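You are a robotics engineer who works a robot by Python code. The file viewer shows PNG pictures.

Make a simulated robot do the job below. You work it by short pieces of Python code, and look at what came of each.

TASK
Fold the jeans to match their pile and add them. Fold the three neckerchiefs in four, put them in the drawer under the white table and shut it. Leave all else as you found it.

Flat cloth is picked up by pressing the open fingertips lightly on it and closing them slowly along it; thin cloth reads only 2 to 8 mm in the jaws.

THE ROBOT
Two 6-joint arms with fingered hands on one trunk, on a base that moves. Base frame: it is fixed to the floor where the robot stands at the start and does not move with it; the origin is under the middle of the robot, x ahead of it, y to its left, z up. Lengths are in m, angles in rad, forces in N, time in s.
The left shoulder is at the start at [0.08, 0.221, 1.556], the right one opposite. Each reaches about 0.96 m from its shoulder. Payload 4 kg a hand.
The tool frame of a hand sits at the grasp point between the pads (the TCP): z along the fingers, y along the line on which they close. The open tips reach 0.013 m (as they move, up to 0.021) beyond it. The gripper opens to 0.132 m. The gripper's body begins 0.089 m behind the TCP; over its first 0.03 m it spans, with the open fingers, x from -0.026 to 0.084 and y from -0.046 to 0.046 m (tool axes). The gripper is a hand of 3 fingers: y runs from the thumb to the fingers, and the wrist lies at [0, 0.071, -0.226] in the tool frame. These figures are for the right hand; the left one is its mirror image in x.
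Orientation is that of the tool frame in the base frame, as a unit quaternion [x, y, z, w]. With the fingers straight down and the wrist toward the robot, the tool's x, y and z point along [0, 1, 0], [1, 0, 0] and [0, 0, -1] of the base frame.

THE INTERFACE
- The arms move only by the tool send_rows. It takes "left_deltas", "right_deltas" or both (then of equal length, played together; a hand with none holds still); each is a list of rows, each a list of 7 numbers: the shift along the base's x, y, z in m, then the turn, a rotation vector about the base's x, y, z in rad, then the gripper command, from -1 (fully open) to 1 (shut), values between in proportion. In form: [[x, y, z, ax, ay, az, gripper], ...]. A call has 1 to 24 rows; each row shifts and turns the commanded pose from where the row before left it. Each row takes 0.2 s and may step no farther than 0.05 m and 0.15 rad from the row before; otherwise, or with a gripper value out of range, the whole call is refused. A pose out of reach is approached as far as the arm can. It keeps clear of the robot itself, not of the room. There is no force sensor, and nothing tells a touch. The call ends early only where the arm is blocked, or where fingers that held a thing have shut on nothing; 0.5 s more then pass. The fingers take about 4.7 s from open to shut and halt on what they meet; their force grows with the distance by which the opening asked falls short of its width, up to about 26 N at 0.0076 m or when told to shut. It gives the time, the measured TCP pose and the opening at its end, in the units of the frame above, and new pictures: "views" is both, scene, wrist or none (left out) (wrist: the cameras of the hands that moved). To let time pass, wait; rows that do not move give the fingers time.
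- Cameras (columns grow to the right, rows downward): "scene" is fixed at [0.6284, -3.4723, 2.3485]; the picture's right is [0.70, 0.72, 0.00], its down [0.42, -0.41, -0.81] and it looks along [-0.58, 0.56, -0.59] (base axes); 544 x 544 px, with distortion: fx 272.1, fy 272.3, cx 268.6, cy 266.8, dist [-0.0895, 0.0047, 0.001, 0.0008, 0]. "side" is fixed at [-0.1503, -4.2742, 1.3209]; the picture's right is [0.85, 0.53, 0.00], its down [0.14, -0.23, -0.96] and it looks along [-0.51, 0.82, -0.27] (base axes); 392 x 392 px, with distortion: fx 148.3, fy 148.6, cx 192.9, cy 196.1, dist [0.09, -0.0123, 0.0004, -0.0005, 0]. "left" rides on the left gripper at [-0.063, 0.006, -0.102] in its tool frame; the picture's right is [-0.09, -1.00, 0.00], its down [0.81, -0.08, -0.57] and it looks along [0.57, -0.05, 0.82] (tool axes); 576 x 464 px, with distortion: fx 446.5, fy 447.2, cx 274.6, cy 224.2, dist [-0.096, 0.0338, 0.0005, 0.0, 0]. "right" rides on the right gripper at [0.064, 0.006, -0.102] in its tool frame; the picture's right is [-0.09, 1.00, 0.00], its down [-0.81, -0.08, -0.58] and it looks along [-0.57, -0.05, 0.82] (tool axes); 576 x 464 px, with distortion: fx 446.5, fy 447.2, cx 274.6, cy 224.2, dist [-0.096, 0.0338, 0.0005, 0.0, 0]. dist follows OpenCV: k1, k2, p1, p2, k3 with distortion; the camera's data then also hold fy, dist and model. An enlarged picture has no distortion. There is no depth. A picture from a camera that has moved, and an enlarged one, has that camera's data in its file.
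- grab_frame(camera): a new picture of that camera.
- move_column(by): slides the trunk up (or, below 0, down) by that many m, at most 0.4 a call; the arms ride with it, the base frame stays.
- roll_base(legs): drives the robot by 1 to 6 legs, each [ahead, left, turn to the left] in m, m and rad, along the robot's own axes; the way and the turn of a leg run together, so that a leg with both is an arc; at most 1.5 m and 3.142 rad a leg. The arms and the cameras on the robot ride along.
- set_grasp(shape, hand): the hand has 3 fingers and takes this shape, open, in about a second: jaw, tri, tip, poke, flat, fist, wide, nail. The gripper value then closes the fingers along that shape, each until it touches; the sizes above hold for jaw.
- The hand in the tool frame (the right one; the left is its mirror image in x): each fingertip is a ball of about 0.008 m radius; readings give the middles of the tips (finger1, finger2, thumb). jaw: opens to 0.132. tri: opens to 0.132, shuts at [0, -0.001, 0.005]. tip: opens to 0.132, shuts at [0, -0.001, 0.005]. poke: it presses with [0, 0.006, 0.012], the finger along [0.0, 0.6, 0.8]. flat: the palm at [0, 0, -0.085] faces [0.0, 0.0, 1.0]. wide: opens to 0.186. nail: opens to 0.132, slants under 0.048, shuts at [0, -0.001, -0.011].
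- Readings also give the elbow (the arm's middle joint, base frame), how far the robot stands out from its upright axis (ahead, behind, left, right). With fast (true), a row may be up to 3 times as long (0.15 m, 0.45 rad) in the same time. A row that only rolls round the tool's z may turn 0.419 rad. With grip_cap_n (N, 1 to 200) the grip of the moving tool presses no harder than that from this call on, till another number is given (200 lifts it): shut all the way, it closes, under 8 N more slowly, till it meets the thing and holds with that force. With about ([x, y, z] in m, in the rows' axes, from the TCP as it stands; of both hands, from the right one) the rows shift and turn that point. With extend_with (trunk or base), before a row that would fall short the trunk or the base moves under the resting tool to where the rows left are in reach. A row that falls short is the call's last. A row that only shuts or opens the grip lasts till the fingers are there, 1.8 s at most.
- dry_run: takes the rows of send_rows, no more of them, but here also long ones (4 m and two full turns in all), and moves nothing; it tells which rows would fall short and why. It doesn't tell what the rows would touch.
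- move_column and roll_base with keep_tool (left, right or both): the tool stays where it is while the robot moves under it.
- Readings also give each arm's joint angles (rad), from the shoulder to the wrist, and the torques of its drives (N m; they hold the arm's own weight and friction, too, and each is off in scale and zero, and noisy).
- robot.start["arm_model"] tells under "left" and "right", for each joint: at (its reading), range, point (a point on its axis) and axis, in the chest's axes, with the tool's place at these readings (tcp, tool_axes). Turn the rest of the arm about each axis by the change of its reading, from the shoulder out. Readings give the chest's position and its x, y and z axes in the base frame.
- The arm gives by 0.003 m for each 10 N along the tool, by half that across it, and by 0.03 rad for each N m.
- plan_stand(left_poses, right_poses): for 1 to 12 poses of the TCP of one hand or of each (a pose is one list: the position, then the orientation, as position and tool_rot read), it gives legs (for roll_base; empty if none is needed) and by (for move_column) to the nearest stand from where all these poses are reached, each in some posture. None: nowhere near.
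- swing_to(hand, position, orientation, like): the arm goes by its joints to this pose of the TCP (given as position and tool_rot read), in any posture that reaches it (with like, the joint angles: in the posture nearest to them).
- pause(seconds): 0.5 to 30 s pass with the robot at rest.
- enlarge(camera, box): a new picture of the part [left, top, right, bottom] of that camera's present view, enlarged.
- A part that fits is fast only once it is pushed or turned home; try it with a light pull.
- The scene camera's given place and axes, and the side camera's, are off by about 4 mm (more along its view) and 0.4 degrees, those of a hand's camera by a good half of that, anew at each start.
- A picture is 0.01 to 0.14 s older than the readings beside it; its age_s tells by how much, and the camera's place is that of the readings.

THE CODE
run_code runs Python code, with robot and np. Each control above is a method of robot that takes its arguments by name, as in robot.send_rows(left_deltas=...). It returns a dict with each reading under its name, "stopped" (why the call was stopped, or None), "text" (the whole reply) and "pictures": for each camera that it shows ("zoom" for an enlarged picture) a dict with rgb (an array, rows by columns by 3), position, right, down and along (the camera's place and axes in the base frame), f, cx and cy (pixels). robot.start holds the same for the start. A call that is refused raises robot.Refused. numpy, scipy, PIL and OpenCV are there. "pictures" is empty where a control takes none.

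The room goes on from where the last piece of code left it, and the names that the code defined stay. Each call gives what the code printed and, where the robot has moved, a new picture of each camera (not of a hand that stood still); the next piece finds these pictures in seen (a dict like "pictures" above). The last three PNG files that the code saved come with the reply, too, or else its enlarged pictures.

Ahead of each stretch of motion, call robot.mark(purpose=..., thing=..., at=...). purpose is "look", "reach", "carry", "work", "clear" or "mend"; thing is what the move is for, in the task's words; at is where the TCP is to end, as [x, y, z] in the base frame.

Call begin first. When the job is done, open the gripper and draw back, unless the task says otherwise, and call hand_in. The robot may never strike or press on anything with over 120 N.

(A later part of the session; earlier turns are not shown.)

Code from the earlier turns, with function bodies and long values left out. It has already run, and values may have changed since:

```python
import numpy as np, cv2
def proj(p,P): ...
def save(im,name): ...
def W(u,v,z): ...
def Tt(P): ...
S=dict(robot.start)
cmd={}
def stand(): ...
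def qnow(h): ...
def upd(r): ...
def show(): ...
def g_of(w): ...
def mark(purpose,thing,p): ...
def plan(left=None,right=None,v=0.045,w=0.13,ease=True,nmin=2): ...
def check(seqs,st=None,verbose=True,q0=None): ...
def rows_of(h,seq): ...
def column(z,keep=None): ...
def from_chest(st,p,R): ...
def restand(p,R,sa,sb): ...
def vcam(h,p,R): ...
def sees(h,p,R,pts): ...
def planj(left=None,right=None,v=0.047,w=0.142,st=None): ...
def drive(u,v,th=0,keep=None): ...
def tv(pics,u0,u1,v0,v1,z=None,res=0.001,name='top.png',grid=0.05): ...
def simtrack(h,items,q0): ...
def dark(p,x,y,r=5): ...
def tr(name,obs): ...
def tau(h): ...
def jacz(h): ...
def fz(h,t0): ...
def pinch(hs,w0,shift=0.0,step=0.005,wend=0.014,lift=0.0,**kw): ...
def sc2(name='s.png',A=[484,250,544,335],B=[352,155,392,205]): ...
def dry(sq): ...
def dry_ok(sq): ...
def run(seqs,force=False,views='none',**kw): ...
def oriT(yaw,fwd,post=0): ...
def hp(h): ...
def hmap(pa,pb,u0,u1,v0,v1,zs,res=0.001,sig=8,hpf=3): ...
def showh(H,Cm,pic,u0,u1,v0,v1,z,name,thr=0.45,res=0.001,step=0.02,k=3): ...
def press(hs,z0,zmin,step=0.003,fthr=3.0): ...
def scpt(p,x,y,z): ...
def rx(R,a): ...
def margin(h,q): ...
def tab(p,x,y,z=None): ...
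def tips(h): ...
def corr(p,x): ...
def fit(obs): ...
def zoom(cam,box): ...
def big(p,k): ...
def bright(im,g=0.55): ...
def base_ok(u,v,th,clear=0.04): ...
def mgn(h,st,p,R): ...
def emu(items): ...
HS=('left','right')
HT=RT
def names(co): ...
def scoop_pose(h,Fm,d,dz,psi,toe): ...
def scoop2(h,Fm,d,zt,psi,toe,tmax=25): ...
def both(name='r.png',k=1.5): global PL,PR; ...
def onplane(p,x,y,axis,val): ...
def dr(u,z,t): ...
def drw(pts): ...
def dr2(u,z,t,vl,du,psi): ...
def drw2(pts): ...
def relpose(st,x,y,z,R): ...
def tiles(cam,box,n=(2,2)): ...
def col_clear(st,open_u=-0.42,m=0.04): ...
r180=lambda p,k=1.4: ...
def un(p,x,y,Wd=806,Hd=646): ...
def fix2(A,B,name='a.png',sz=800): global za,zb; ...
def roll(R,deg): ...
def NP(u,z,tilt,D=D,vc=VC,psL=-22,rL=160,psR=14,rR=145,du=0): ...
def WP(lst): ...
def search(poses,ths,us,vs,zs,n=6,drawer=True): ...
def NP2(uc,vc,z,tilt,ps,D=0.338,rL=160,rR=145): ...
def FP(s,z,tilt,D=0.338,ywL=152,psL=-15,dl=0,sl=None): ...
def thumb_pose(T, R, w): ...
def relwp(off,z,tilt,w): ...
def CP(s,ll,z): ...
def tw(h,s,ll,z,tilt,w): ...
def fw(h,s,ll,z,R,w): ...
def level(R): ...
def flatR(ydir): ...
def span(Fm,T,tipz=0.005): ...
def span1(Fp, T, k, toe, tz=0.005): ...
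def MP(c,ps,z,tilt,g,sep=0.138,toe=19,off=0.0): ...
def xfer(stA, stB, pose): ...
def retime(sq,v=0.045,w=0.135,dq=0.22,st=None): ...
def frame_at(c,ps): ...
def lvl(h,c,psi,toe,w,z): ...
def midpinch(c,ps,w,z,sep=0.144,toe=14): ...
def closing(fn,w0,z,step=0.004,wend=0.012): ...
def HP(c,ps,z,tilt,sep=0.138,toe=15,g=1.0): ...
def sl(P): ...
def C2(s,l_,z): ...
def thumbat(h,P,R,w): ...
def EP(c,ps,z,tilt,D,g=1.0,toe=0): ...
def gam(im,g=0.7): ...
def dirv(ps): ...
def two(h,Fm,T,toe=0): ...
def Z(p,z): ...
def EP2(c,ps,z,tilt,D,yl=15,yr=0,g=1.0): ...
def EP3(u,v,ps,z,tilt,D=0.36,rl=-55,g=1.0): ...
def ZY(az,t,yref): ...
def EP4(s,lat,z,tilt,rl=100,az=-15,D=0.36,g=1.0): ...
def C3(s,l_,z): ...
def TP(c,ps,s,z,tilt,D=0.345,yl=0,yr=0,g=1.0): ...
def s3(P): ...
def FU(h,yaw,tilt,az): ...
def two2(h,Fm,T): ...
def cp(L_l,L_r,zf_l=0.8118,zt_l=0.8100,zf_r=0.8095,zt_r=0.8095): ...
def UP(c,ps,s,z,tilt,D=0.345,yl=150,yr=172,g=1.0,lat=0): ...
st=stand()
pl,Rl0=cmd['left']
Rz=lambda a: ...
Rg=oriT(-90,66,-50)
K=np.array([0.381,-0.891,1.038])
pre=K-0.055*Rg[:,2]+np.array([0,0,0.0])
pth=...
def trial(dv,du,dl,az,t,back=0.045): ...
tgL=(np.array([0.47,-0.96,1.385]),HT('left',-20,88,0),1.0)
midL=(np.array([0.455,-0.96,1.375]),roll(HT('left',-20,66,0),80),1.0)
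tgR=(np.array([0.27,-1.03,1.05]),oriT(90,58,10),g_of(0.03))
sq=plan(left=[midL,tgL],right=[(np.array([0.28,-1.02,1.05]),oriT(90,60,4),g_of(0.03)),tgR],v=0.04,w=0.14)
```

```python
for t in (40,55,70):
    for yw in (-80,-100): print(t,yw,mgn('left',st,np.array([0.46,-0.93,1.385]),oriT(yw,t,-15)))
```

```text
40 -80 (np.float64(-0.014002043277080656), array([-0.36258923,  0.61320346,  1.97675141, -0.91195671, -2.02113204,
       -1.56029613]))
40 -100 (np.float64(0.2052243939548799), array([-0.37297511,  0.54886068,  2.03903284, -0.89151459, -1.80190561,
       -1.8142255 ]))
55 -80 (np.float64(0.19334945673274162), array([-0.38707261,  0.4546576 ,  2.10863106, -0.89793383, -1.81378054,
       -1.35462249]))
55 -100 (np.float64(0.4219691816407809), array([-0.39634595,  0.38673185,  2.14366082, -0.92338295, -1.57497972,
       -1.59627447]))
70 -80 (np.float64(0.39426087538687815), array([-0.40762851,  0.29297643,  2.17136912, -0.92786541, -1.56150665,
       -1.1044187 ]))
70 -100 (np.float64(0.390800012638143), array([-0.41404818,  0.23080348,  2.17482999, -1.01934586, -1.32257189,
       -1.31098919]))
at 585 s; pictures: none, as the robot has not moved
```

```python
sq=plan(left=[(np.array([0.465,-0.945,1.385]),oriT(-45,76,-18),1.0),(np.array([0.46,-0.93,1.385]),oriT(-90,58,-15),1.0)],v=0.04,w=0.13); check(sq)
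run(sq,grip_cap_n=12)
drive(-0.33,-0.945,np.radians(-8)); print(stand(),cmd['left'][0],cmd['right'][0])
upd(robot.pause(seconds=1.0))
both()
fix2([494,245,544,315],[357,145,392,195])
```

```text
check left rows 14 margin 0.25 at row 5 joint 4 wrist 1.64 elbow z 1.23 dq 0.13 q_end [-0.4   0.39  2.14 -0.93 -1.65 -1.43]
(np.float64(-0.33225550757756017), np.float64(-0.9428142593768817), np.float64(-0.1402364627549462), 1.5781) [ 0.33319608 -0.92618991  1.3854    ] [ 0.14251437 -1.02741904  1.0492    ]
at 595 s; pictures: scene, right, left, side, r.png, a.png
```

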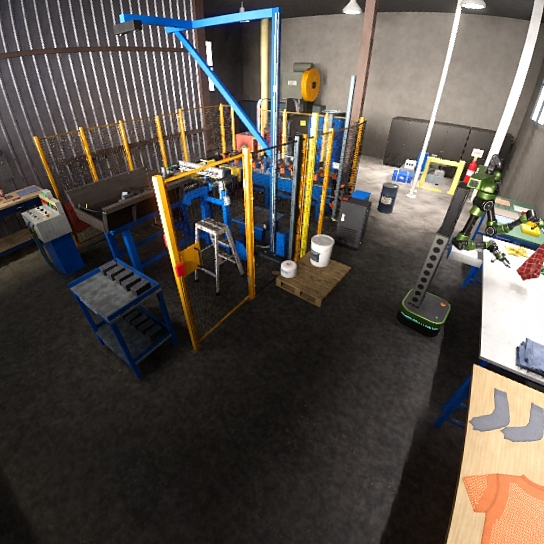

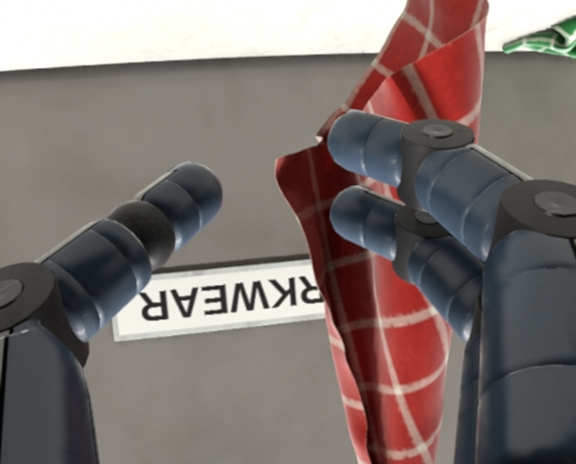

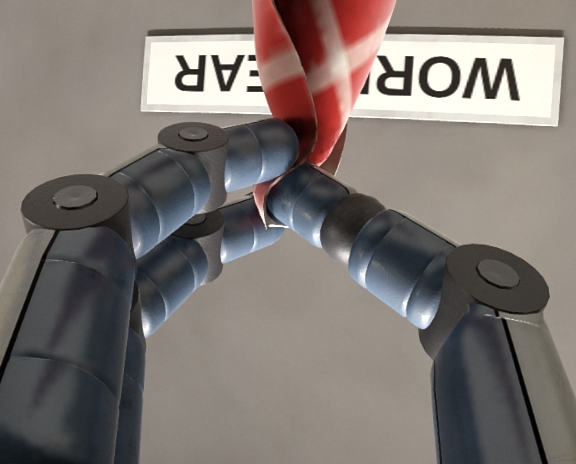

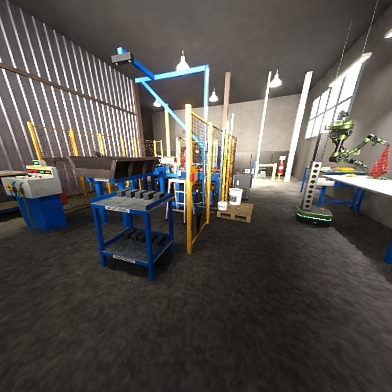

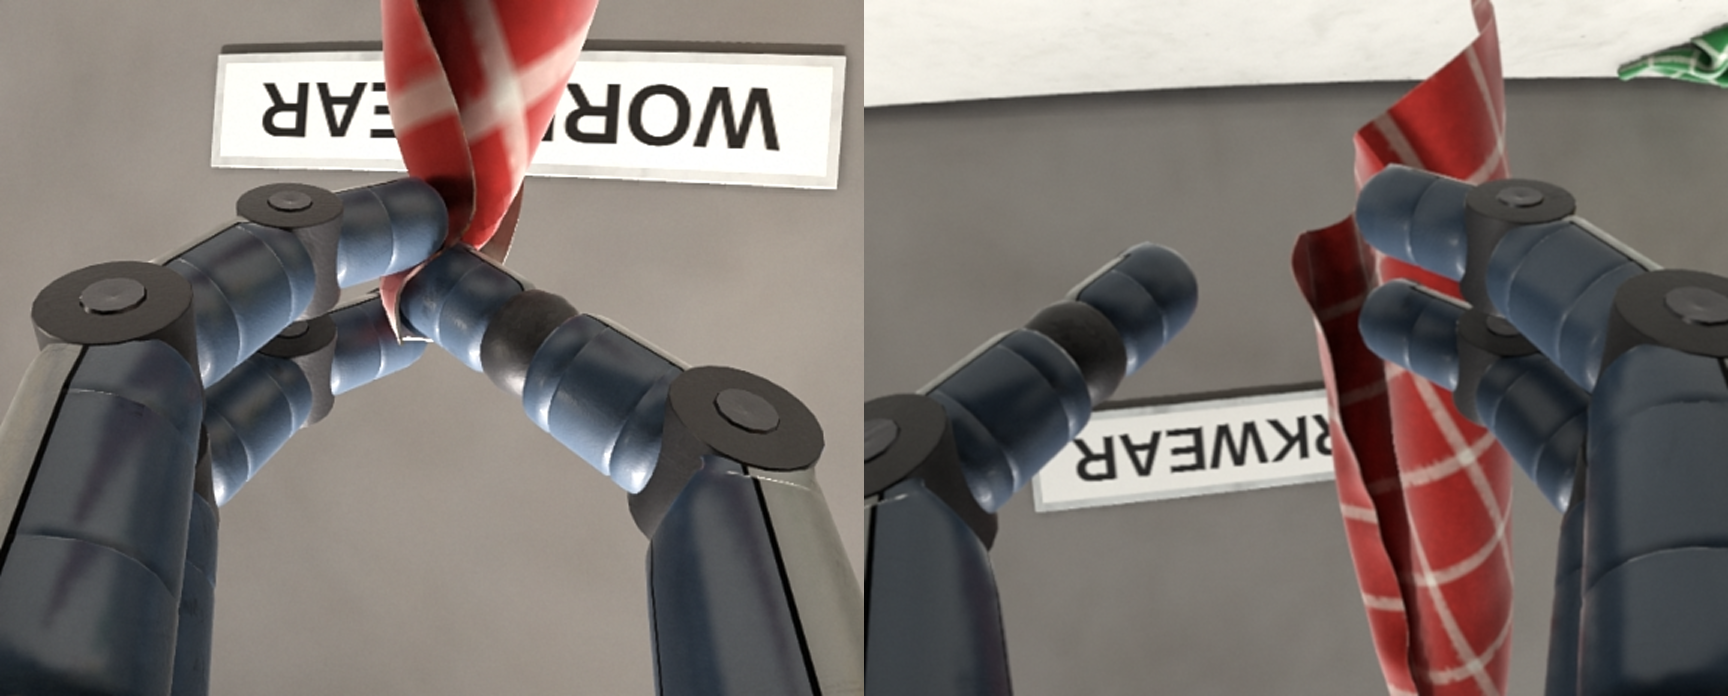

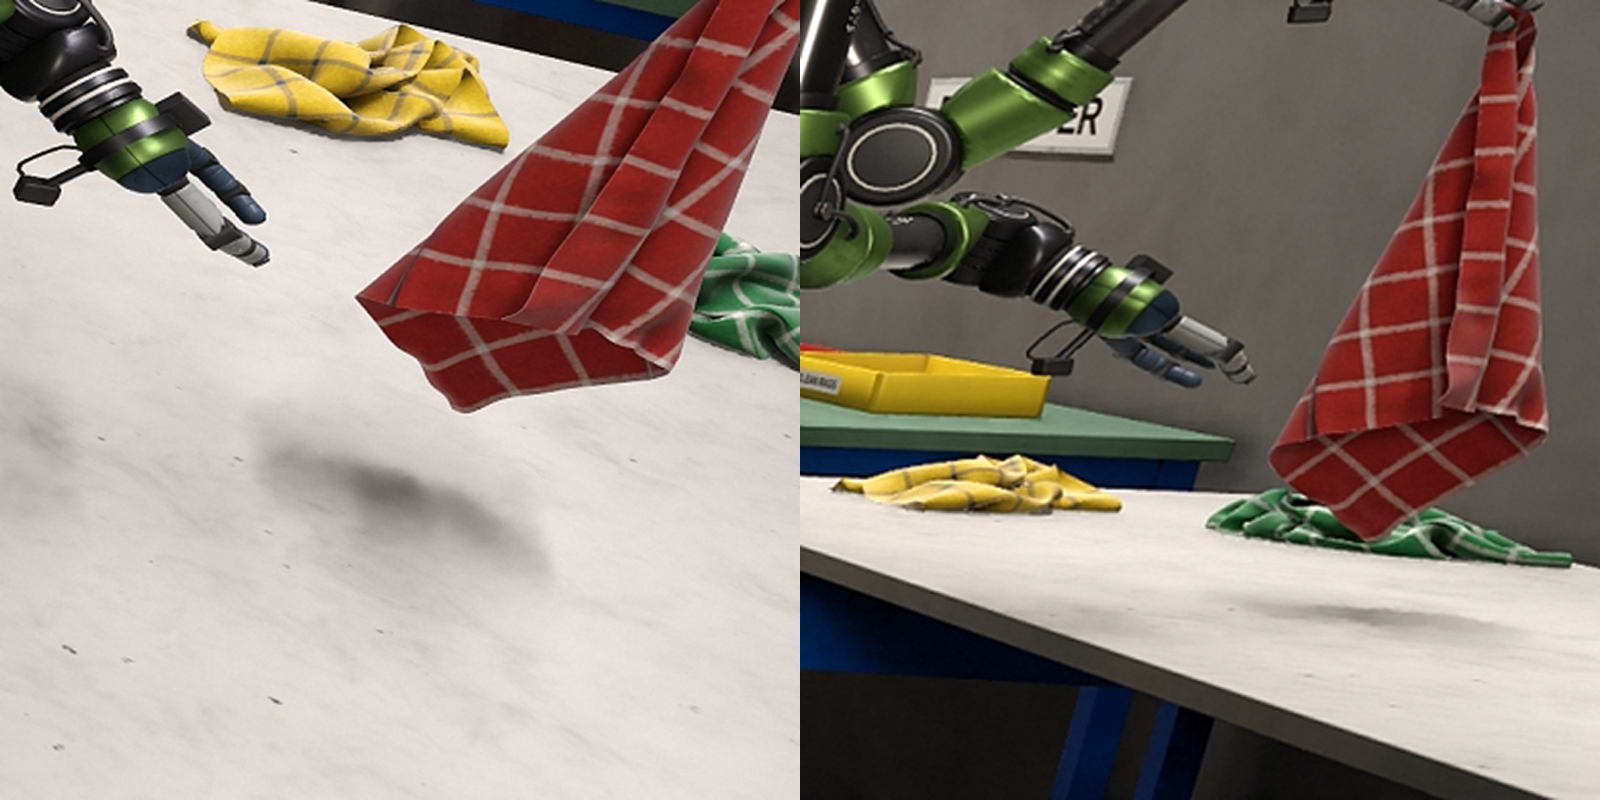

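```python
import time
a=hp('right'); time.sleep(1.5); b=hp('right')
print(np.abs(a['rgb'].astype(int)-b['rgb']).mean())
PR=hp('right')
z1=zoom('right',[220,60,420,260]); z1=big(z1,800/z1['rgb'].shape[0])
z2=zoom('scene',[518,260,540,282]); z2=big(z2,800/z2['rgb'].shape[0])
z3=zoom('side',[378,160,392,176]); z3=big(z3,800/z3['rgb'].shape[0])
save(np.hstack([gam(z2['rgb']),gam(z3['rgb'])]),'z2.png'); save(np.hstack([gam(z1['rgb'],0.6),big(PR,800/464)['rgb'][:800]]),'z1.png')
```

```text
9.121394326708174
at 595 s; pictures: z2.png, z1.png
```

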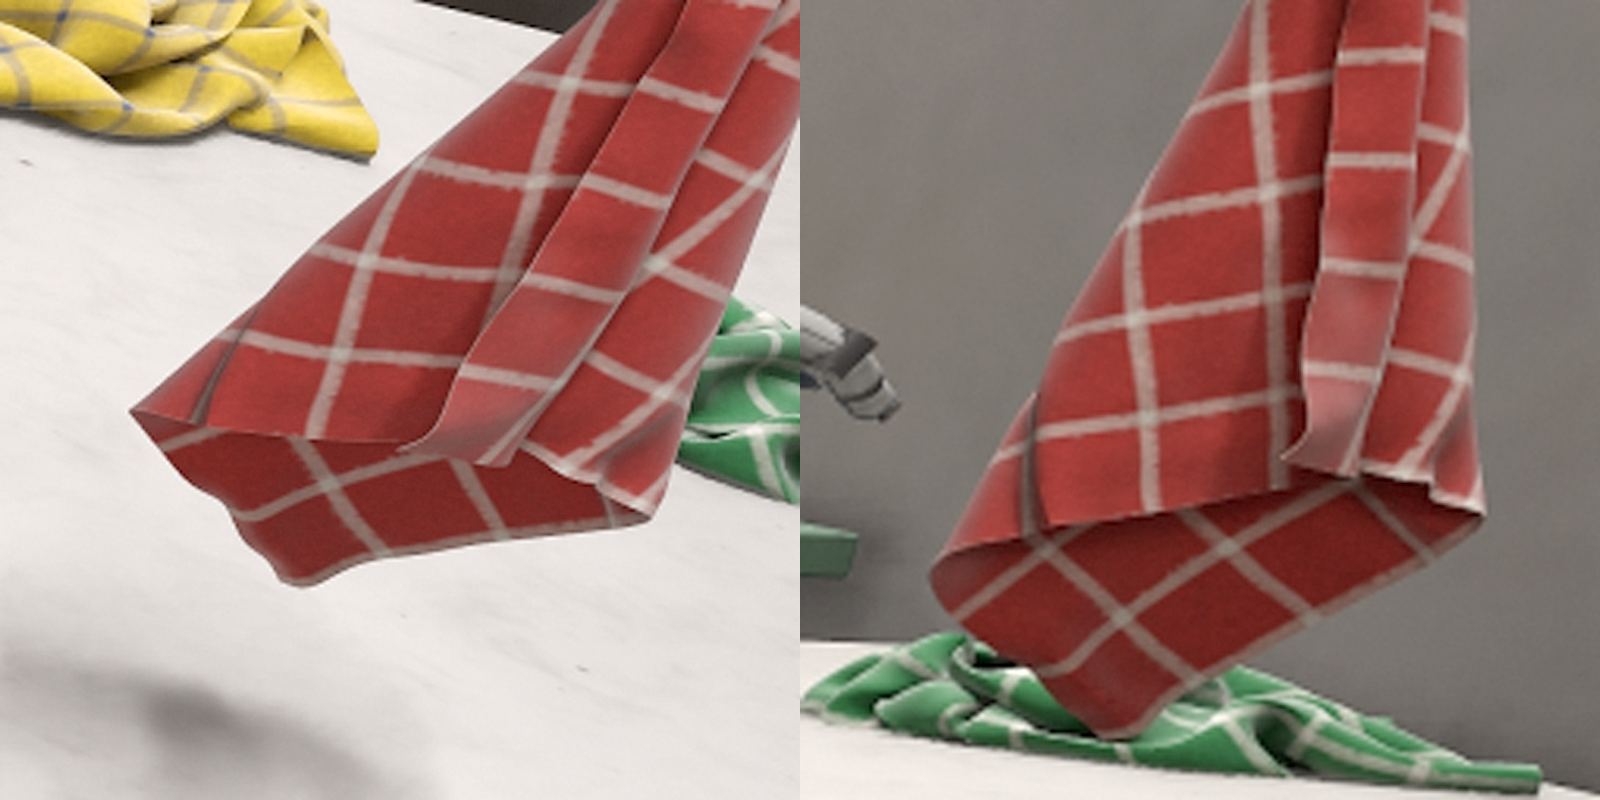

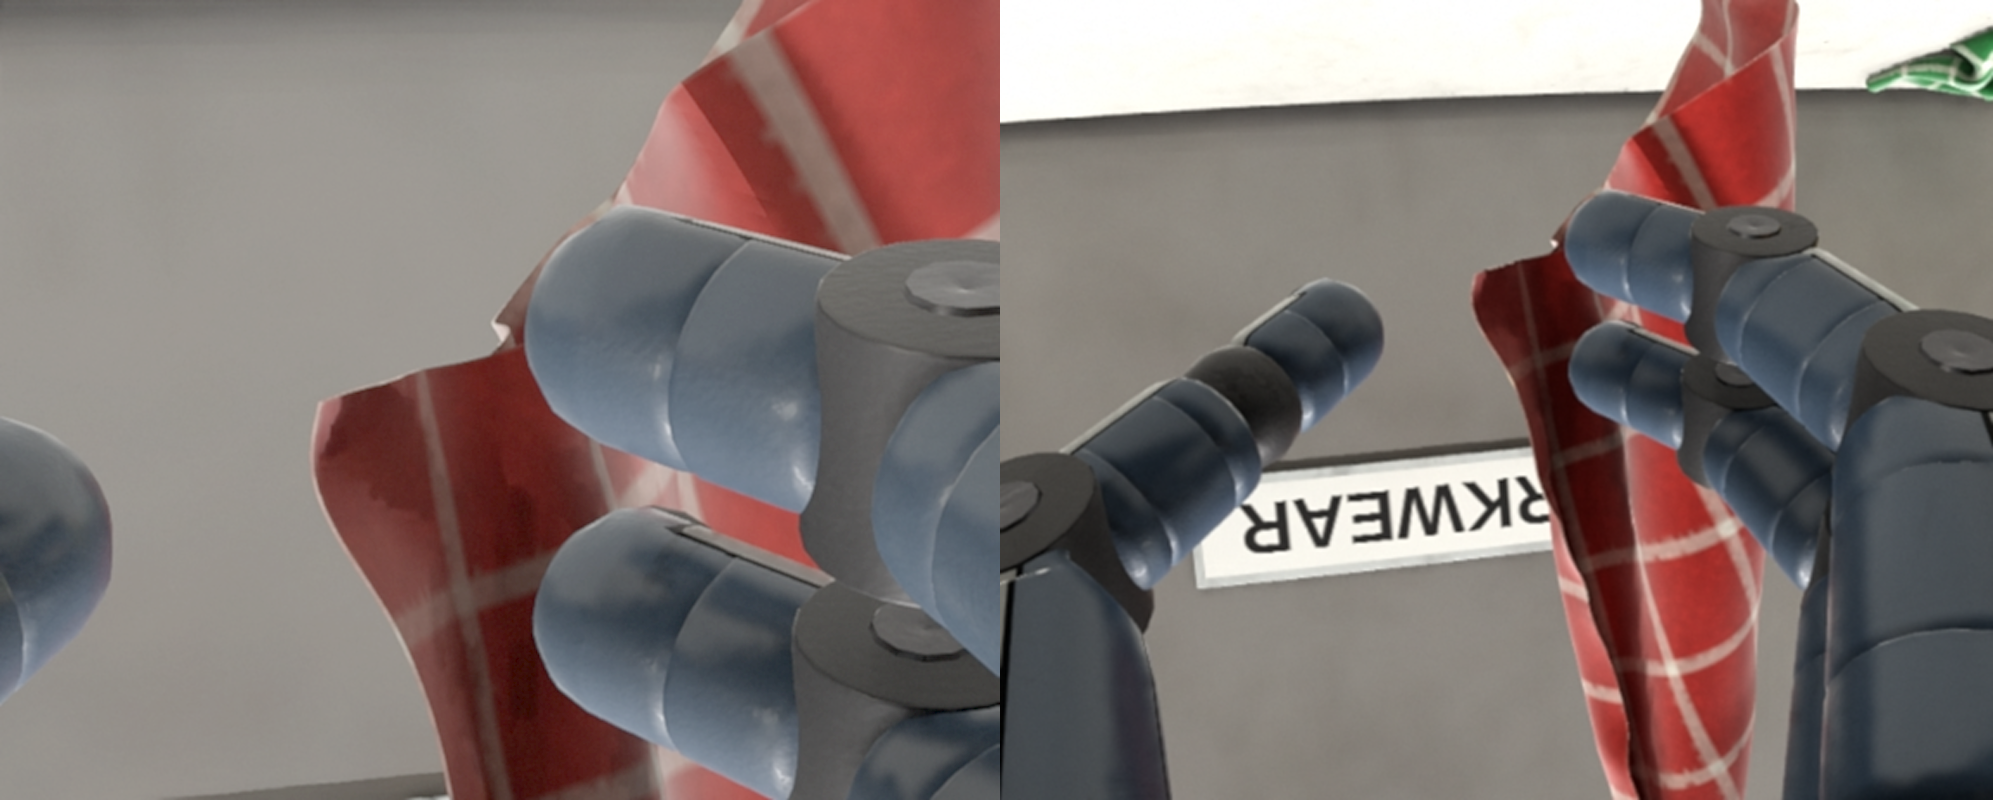

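```python
K=tr('corner',[(z1,318,403),(z2,398,452),(z3,483,455)])
E1=tr('up edge',[(z1,405,635),(z2,460,368),(z3,503,368)])
E2=tr('low edge',[(z1,415,373),(z2,508,463),(z3,553,470)])
print(E1-K,E2-K,np.linalg.norm(E1-K),np.linalg.norm(E2-K)); n=np.cross(E1-K,E2-K); print(n/np.linalg.norm(n), np.degrees(np.arctan2(*(E2-K)[[1,0]])))
```

```text
corner [ 0.3287 -0.9998  1.0238] [0.002, 0.0007, 0.0017]
up edge [ 0.3329 -0.9863  1.0655] [0.0017, 0.0023, 0.0012]
low edge [ 0.3732 -0.9716  1.0164] [0.0038, 0.0034, 0.0011]
[0.00422143 0.01347213 0.04177546] [ 0.04453737  0.02815726 -0.00741113] 0.04409657691509648 0.05321027591964434
[-0.54717898  0.81119188 -0.20630777] 32.30174681507483
at 595 s; pictures: none, as the robot has not moved
```

```python
st=stand(); Rg=oriT(90,70,30); un=lambda v:v/np.linalg.norm(v)
Cp=K+0.017*un(E1-K)+0.017*un(E2-K)+[0,0,0.002]; G=Cp-0.005*Rg[:,2]
print(G,mgn('right',st,G,Rg))
sq=plan(right=[(G-0.075*Rg[:,2],Rg,g_of(0.028)),(G-0.035*Rg[:,2],Rg,g_of(0.028))],v=[0.035,0.02]); check(sq)
mark('reach','red neckerchief: second corner',G)
run(sq,grip_cap_n=12)
PR=hp('right'); im=big(PR,1.6); im_=im['rgb'].copy()
for P_,c in ((K,(0,255,0)),(Cp,(0,0,255)),(E1,(0,255,255)),(E2,(255,255,0))):
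    x,y=proj(im,W(*P_)); cv2.circle(im_,(int(x),int(y)),4,c,-1)
save(gam(im_),'r.png')
fix2([514,255,544,290],[372,155,392,180])
```

```text
[ 0.34046203 -0.98794845  1.04121987] (np.float64(0.660430226514225), array([-0.4745159 ,  0.16043023,  1.23588161, -1.34013822, -0.53398504,
       -0.33960625]))
check right rows 7 margin 0.28 at row 0 joint 1 wrist 0.53 elbow z 1.20 dq 0.20 q_end [-0.46  0.06  1.4  -1.24 -0.54 -0.46]
at 598 s; pictures: scene, right, side, r.png, a.png
```

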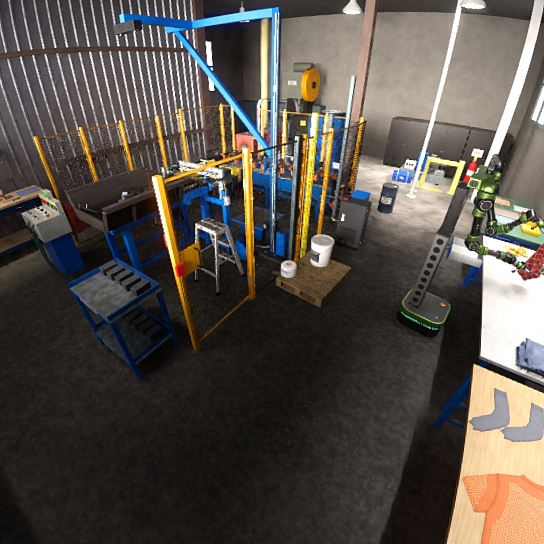

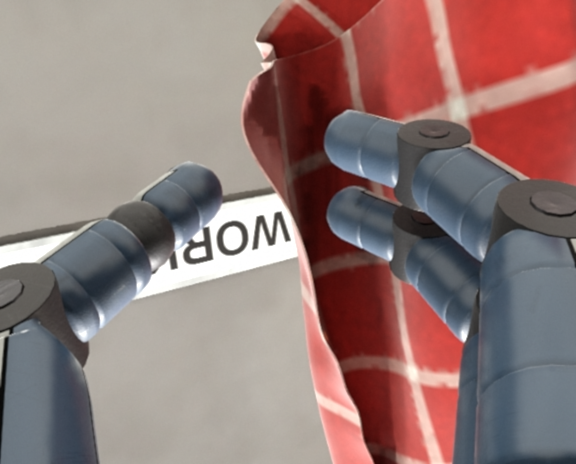

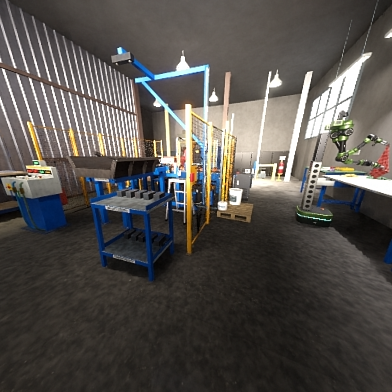

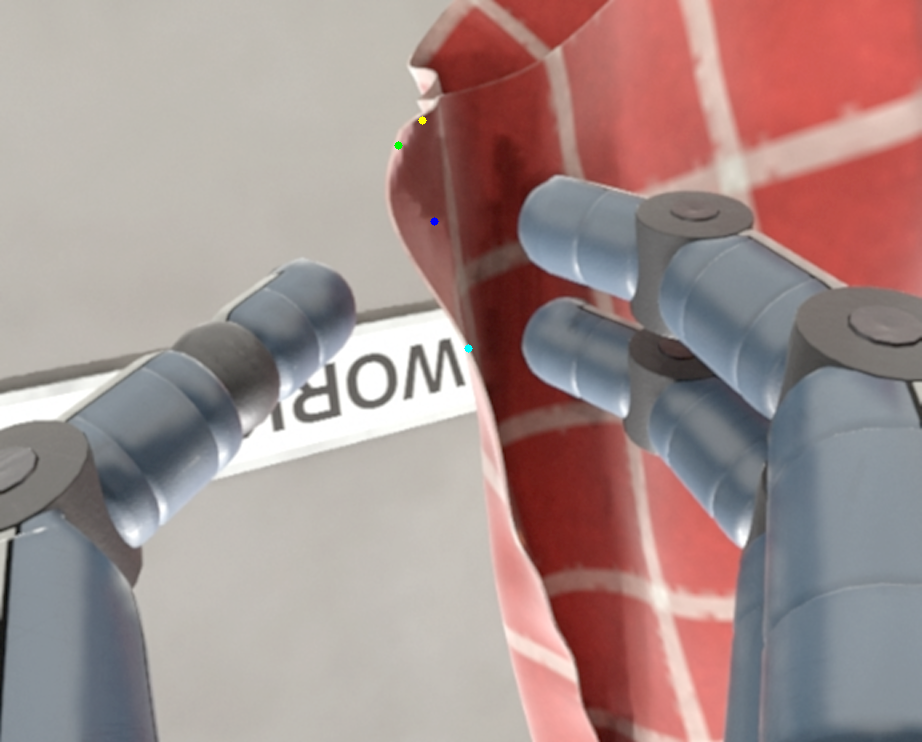

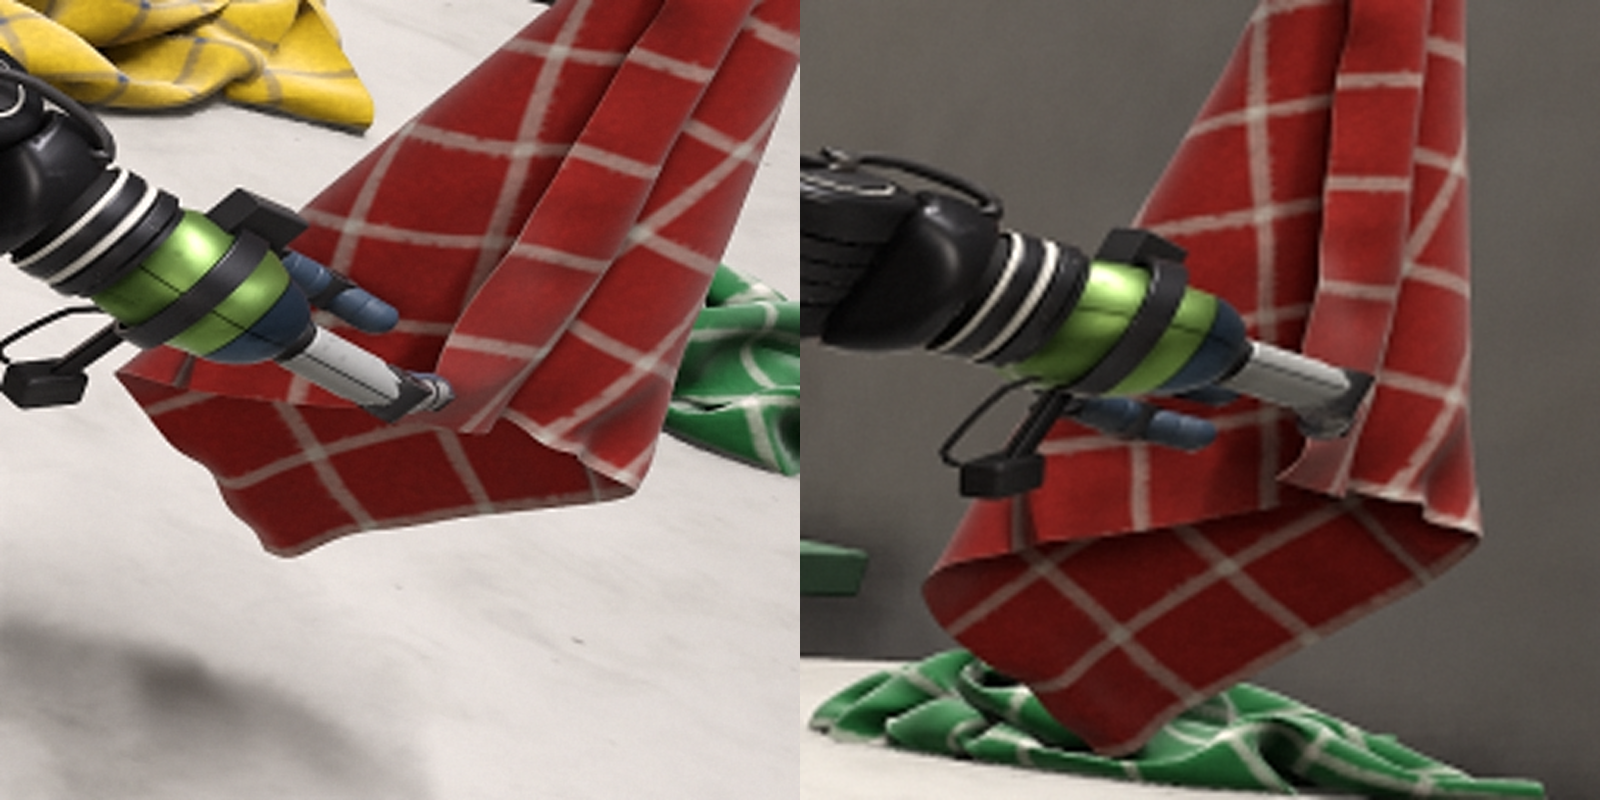

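```python
sq=plan(right=[(G,Rg,g_of(0.028))],v=0.012)
sq['right']+=[(G,Rg,1.0)]*2
run(sq,grip_cap_n=12)
print(S['right_grip_width'])
both()
fix2([514,255,544,290],[372,155,392,180])
```

```text
0.0
at 604 s; pictures: scene, right, side, r.png, a.png
```

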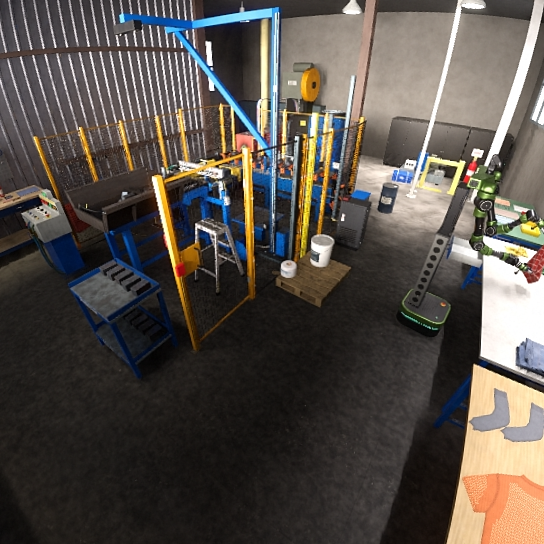

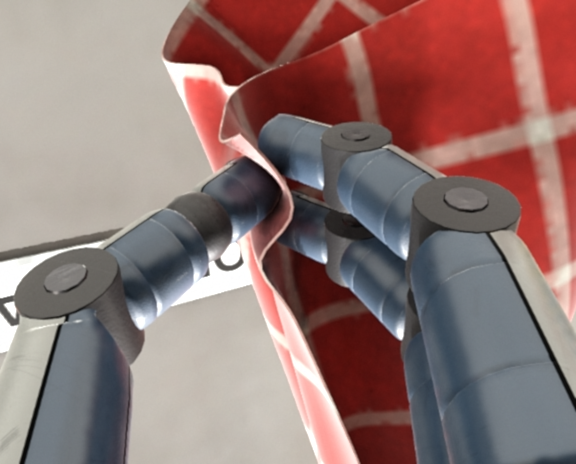

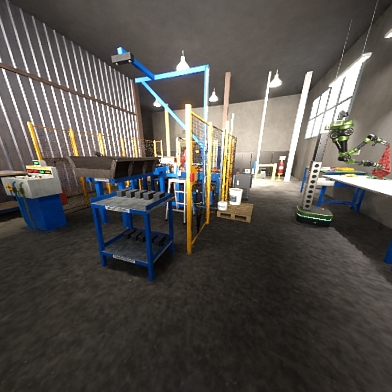

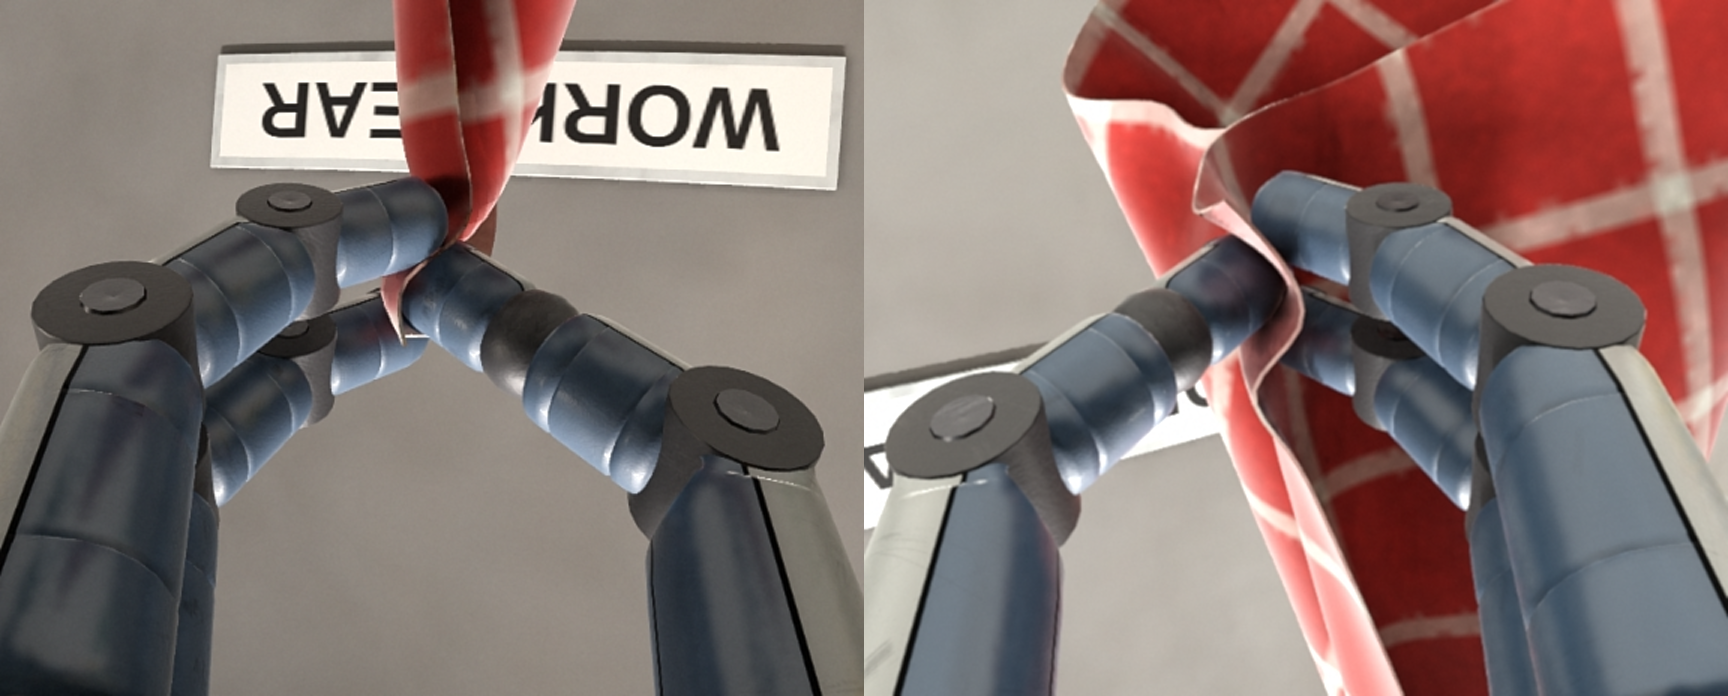

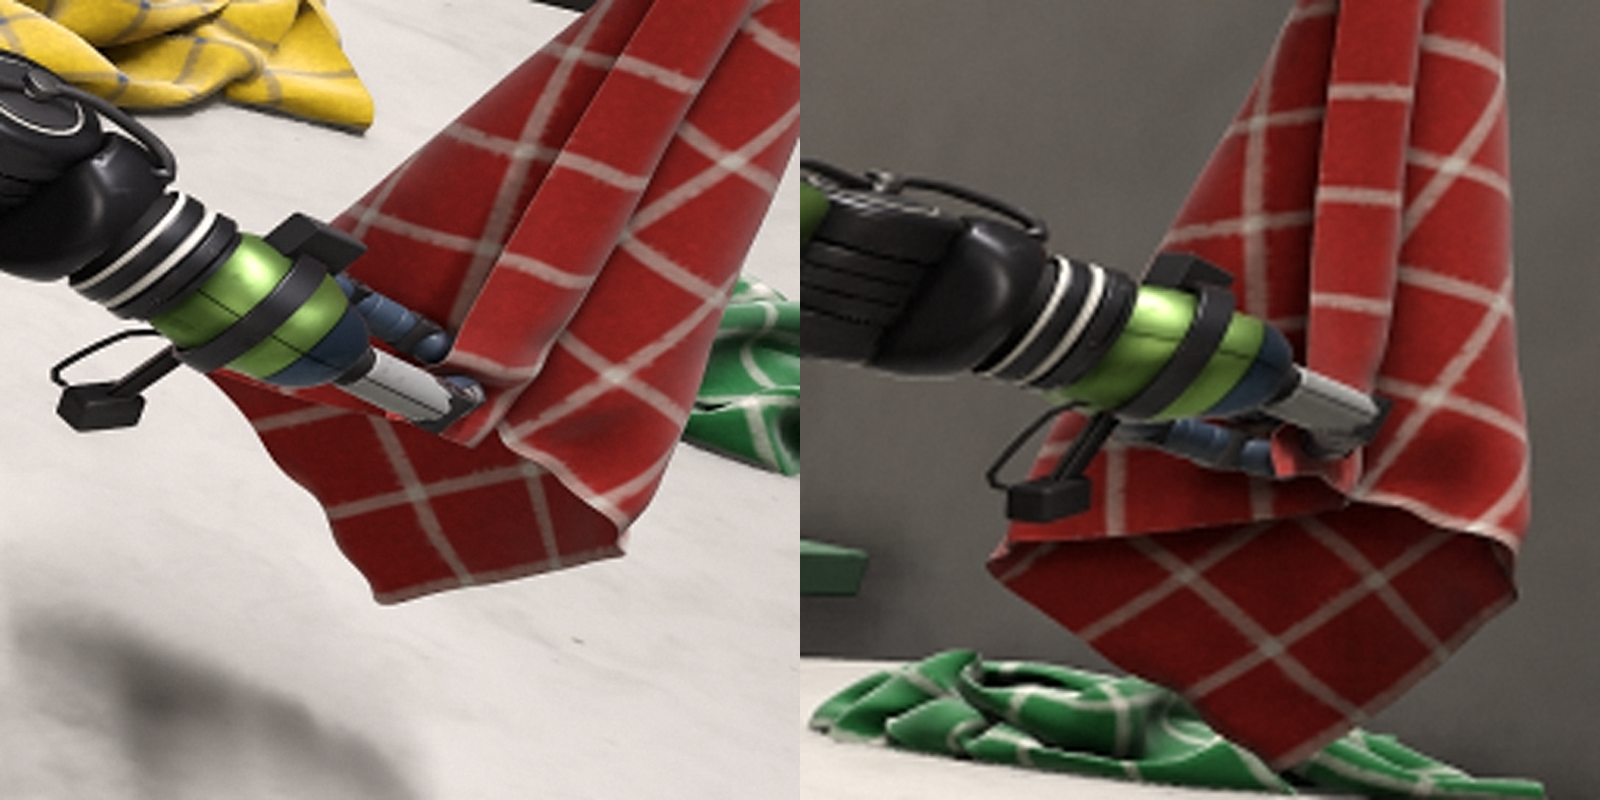

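```python
def MXP(c,ps,s,z,tl,tr_=25,D=0.348,yl=-20,yr=165,g=1.0,lat=0):
    d_=dirv(ps); l_=dirv(ps+90); q=Z(np.array(c)+s*d_+lat*l_,z)
    return {'left':(q+l_*D/2,HT('left',ps+yl,tl,0),g),'right':(q-l_*D/2,FU('right',ps+yr,tr_,ps),g)}
c6=np.array([0.24,-0.99,0]); ps6=-8
for su,zc in ((-0.33,1.58),(-0.28,1.58),(-0.30,1.53)):
  print(su,zc,[[round(mgn(h,(su,-0.943,np.radians(-8),zc),*MXP(c6,ps6,*a)[h][:2])[0],2) for h in HS] for a in [(0.0,1.21,85),(0.05,1.13,72),(0.12,1.04,55),(0.205,0.955,40),(0.075,0.915,30),(0.03,0.824,14,15)]])
mid={'left':(np.array([0.32,-0.85,1.33]),oriT(-45,74,-22),1.0),'right':(np.array([0.30,-1.09,1.095]),FU('right',ps6+128,48,10),1.0)}
sq=plan(**WP([mid,MXP(c6,ps6,0.02,1.225,85)]),v=0.03,w=0.12); check(sq); print([round(np.linalg.norm(a[0]-b[0]),3) for a,b in zip(sq['left'],sq['right'])])
```

```text
-0.33 1.58 [[np.float64(0.29), np.float64(0.38)], [np.float64(0.46), np.float64(0.52)], [np.float64(0.56), np.float64(0.7)], [-9, np.float64(0.24)], [np.float64(0.49), np.float64(0.67)], [-9, np.float64(0.45)]]
-0.28 1.58 [[np.float64(0.15), np.float64(0.24)], [np.float64(0.33), np.float64(0.44)], [np.float64(0.52), np.float64(0.59)], [np.float64(0.42), np.float64(0.61)], [np.float64(0.4), np.float64(0.52)], [np.float64(0.2), np.float64(0.58)]]
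-0.3 1.53 [[np.float64(0.22), np.float64(0.22)], [np.float64(0.42), np.float64(0.44)], [np.float64(0.4), np.float64(0.57)], [np.float64(0.53), np.float64(0.73)], [np.float64(0.27), np.float64(0.54)], [np.float64(0.33), np.float64(0.56)]]
check left rows 16 margin 0.29 at row 7 joint 2 wrist 1.33 elbow z 1.20 dq 0.10 q_end [ 0.2  -0.13  2.15  0.39 -1.33 -0.5 ]
check right rows 16 margin 0.38 at row 15 joint 5 wrist 0.56 elbow z 1.21 dq 0.19 q_end [-0.27  0.12  2.15 -0.46 -1.23 -2.62]
[np.float64(0.348), np.float64(0.345), np.float64(0.343), np.float64(0.341), np.float64(0.34), np.float64(0.339), np.float64(0.337), np.float64(0.336), np.float64(0.334), np.float64(0.333), np.float64(0.333), np.float64(0.333), np.float64(0.335), np.float64(0.339), np.float64(0.345), np.float64(0.348)]
at 604 s; pictures: none, as the robot has not moved
```

```python
mark('work','red neckerchief: spread it by two corners',Z(c6,1.225))
run(sq,grip_cap_n=12)
drive(-0.28,-0.943,np.radians(-8)); print(stand(),cmd['left'][0],cmd['right'][0])
both()
fix2([494,235,544,305],[357,145,392,195])
```

```text
(np.float64(-0.2799178453619875), np.float64(-0.9444077190747133), np.float64(-0.1402364627549462), 1.5783) [ 0.33133182 -0.81925944  1.2275    ] [ 0.28486485 -1.16311043  1.2264    ]
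at 614 s; pictures: scene, right, left, side, r.png, a.png
```

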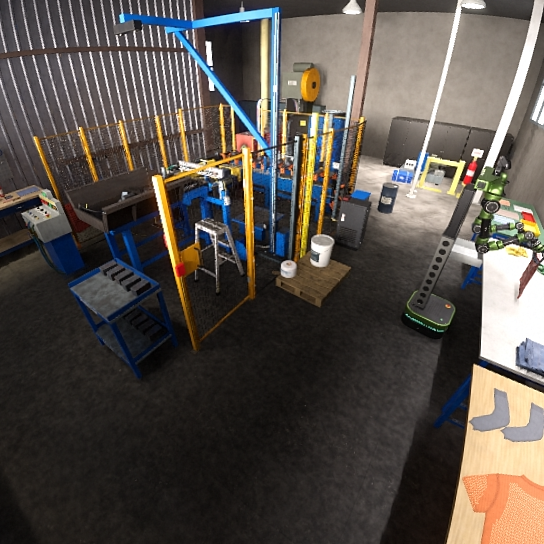

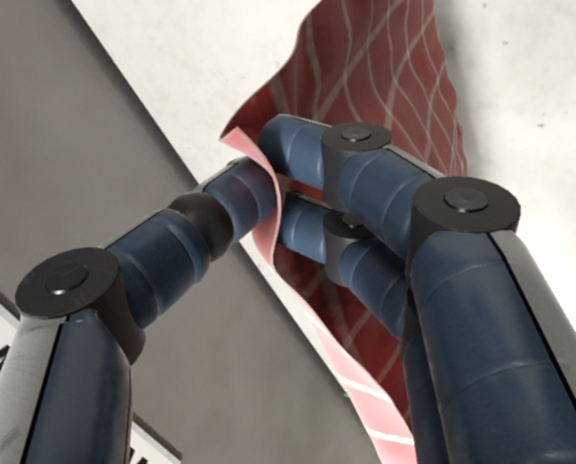

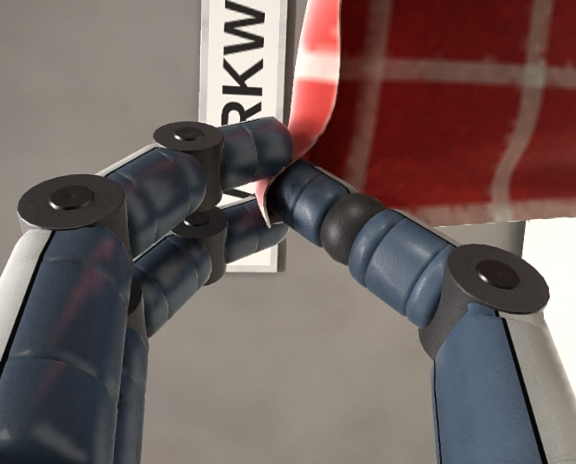

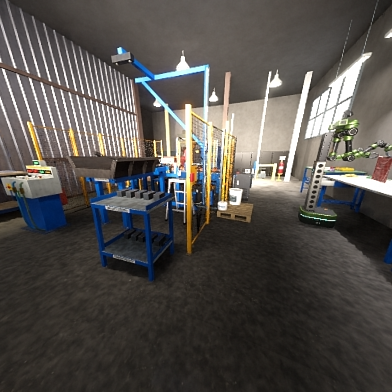

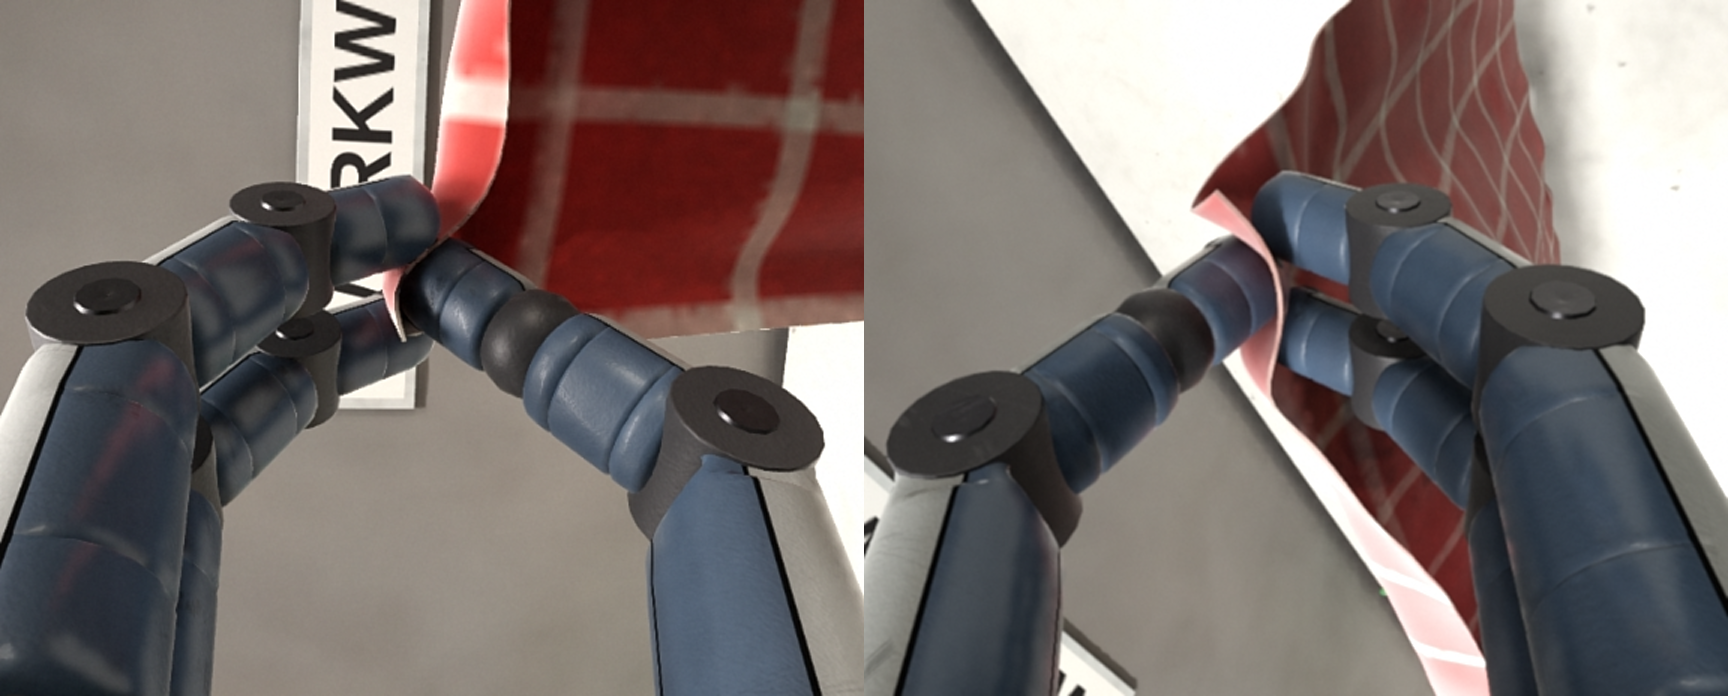

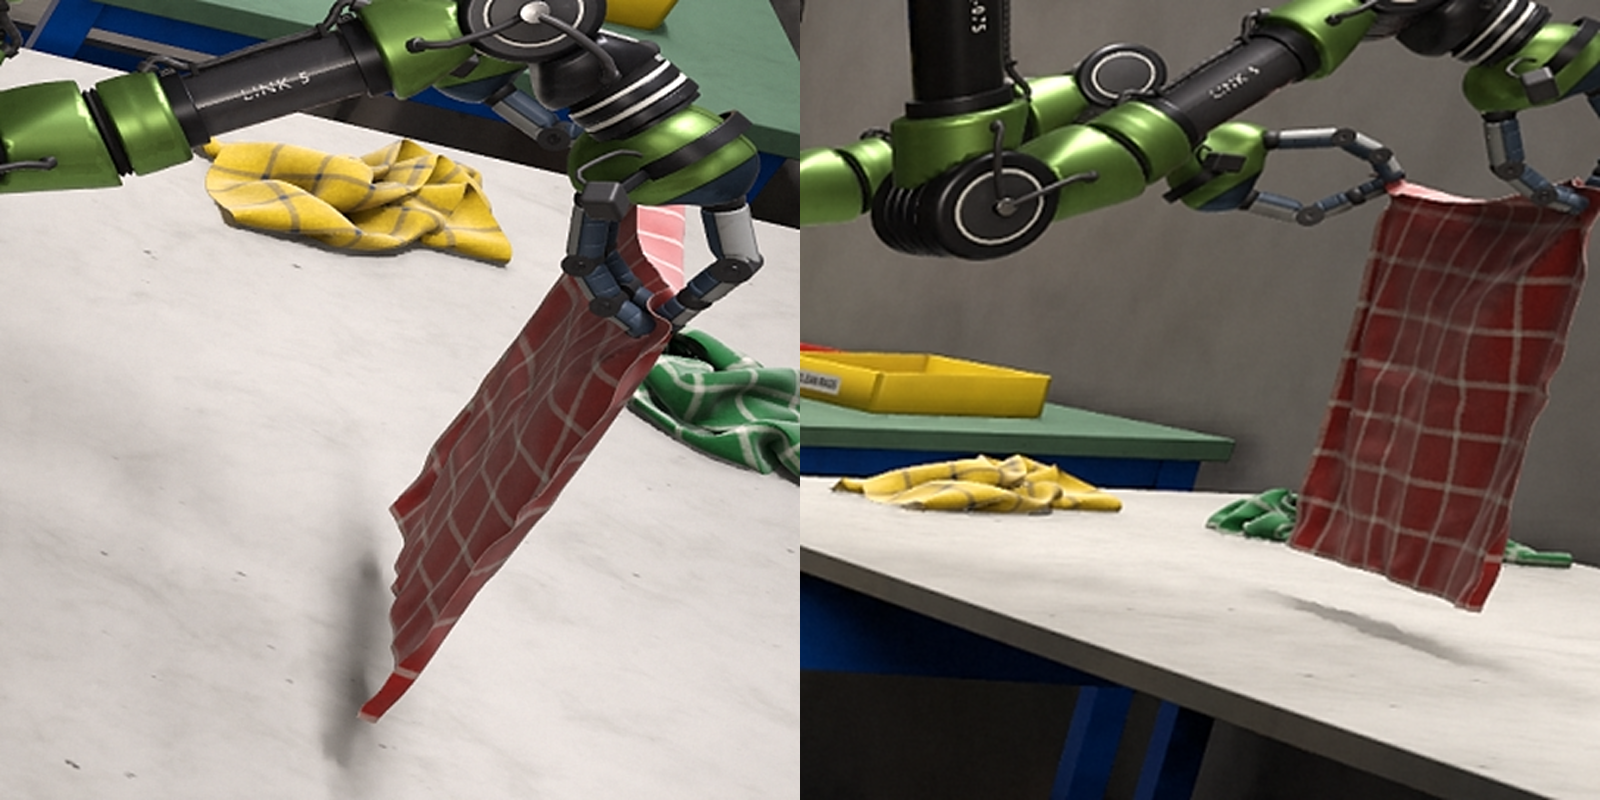

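```python
c6=np.array([0.24,-0.991,0])
sq=plan(**WP([MXP(c6,ps6,-0.008,1.200,85)]),v=0.010,w=0.1); check(sq)
mark('work','red neckerchief: lay the lower half on the table',Z(c6+0.2*dirv(ps6),0.955))
run(sq,grip_cap_n=12)
pth=[MXP(c6,ps6,0.025,1.175,79),MXP(c6,ps6,0.06,1.14,72),MXP(c6,ps6,0.11,1.08,61)]
sq=plan(**WP(pth),v=0.016,w=0.1); check(sq)
run(sq,grip_cap_n=12)
both()
fix2([494,250,544,320],[352,155,392,200])
```

```text
check left rows 10 margin 0.12 at row 9 joint 1 wrist 1.23 elbow z 1.20 dq 0.03 q_end [ 0.24 -0.38  2.28  0.43 -1.23 -0.59]
check right rows 10 margin 0.24 at row 9 joint 2 wrist 1.20 elbow z 1.20 dq 0.03 q_end [-0.33 -0.12  2.33 -0.51 -1.2  -2.56]
check left rows 12 margin 0.14 at row 0 joint 1 wrist 1.25 elbow z 1.20 dq 0.06 q_end [ 0.09  0.05  1.76  0.15 -1.48 -0.43]
check right rows 12 margin 0.26 at row 0 joint 2 wrist 0.82 elbow z 1.20 dq 0.06 q_end [-0.23  0.07  1.75 -0.55 -0.82 -2.41]
at 621 s; pictures: scene, right, left, side, r.png, a.png
```

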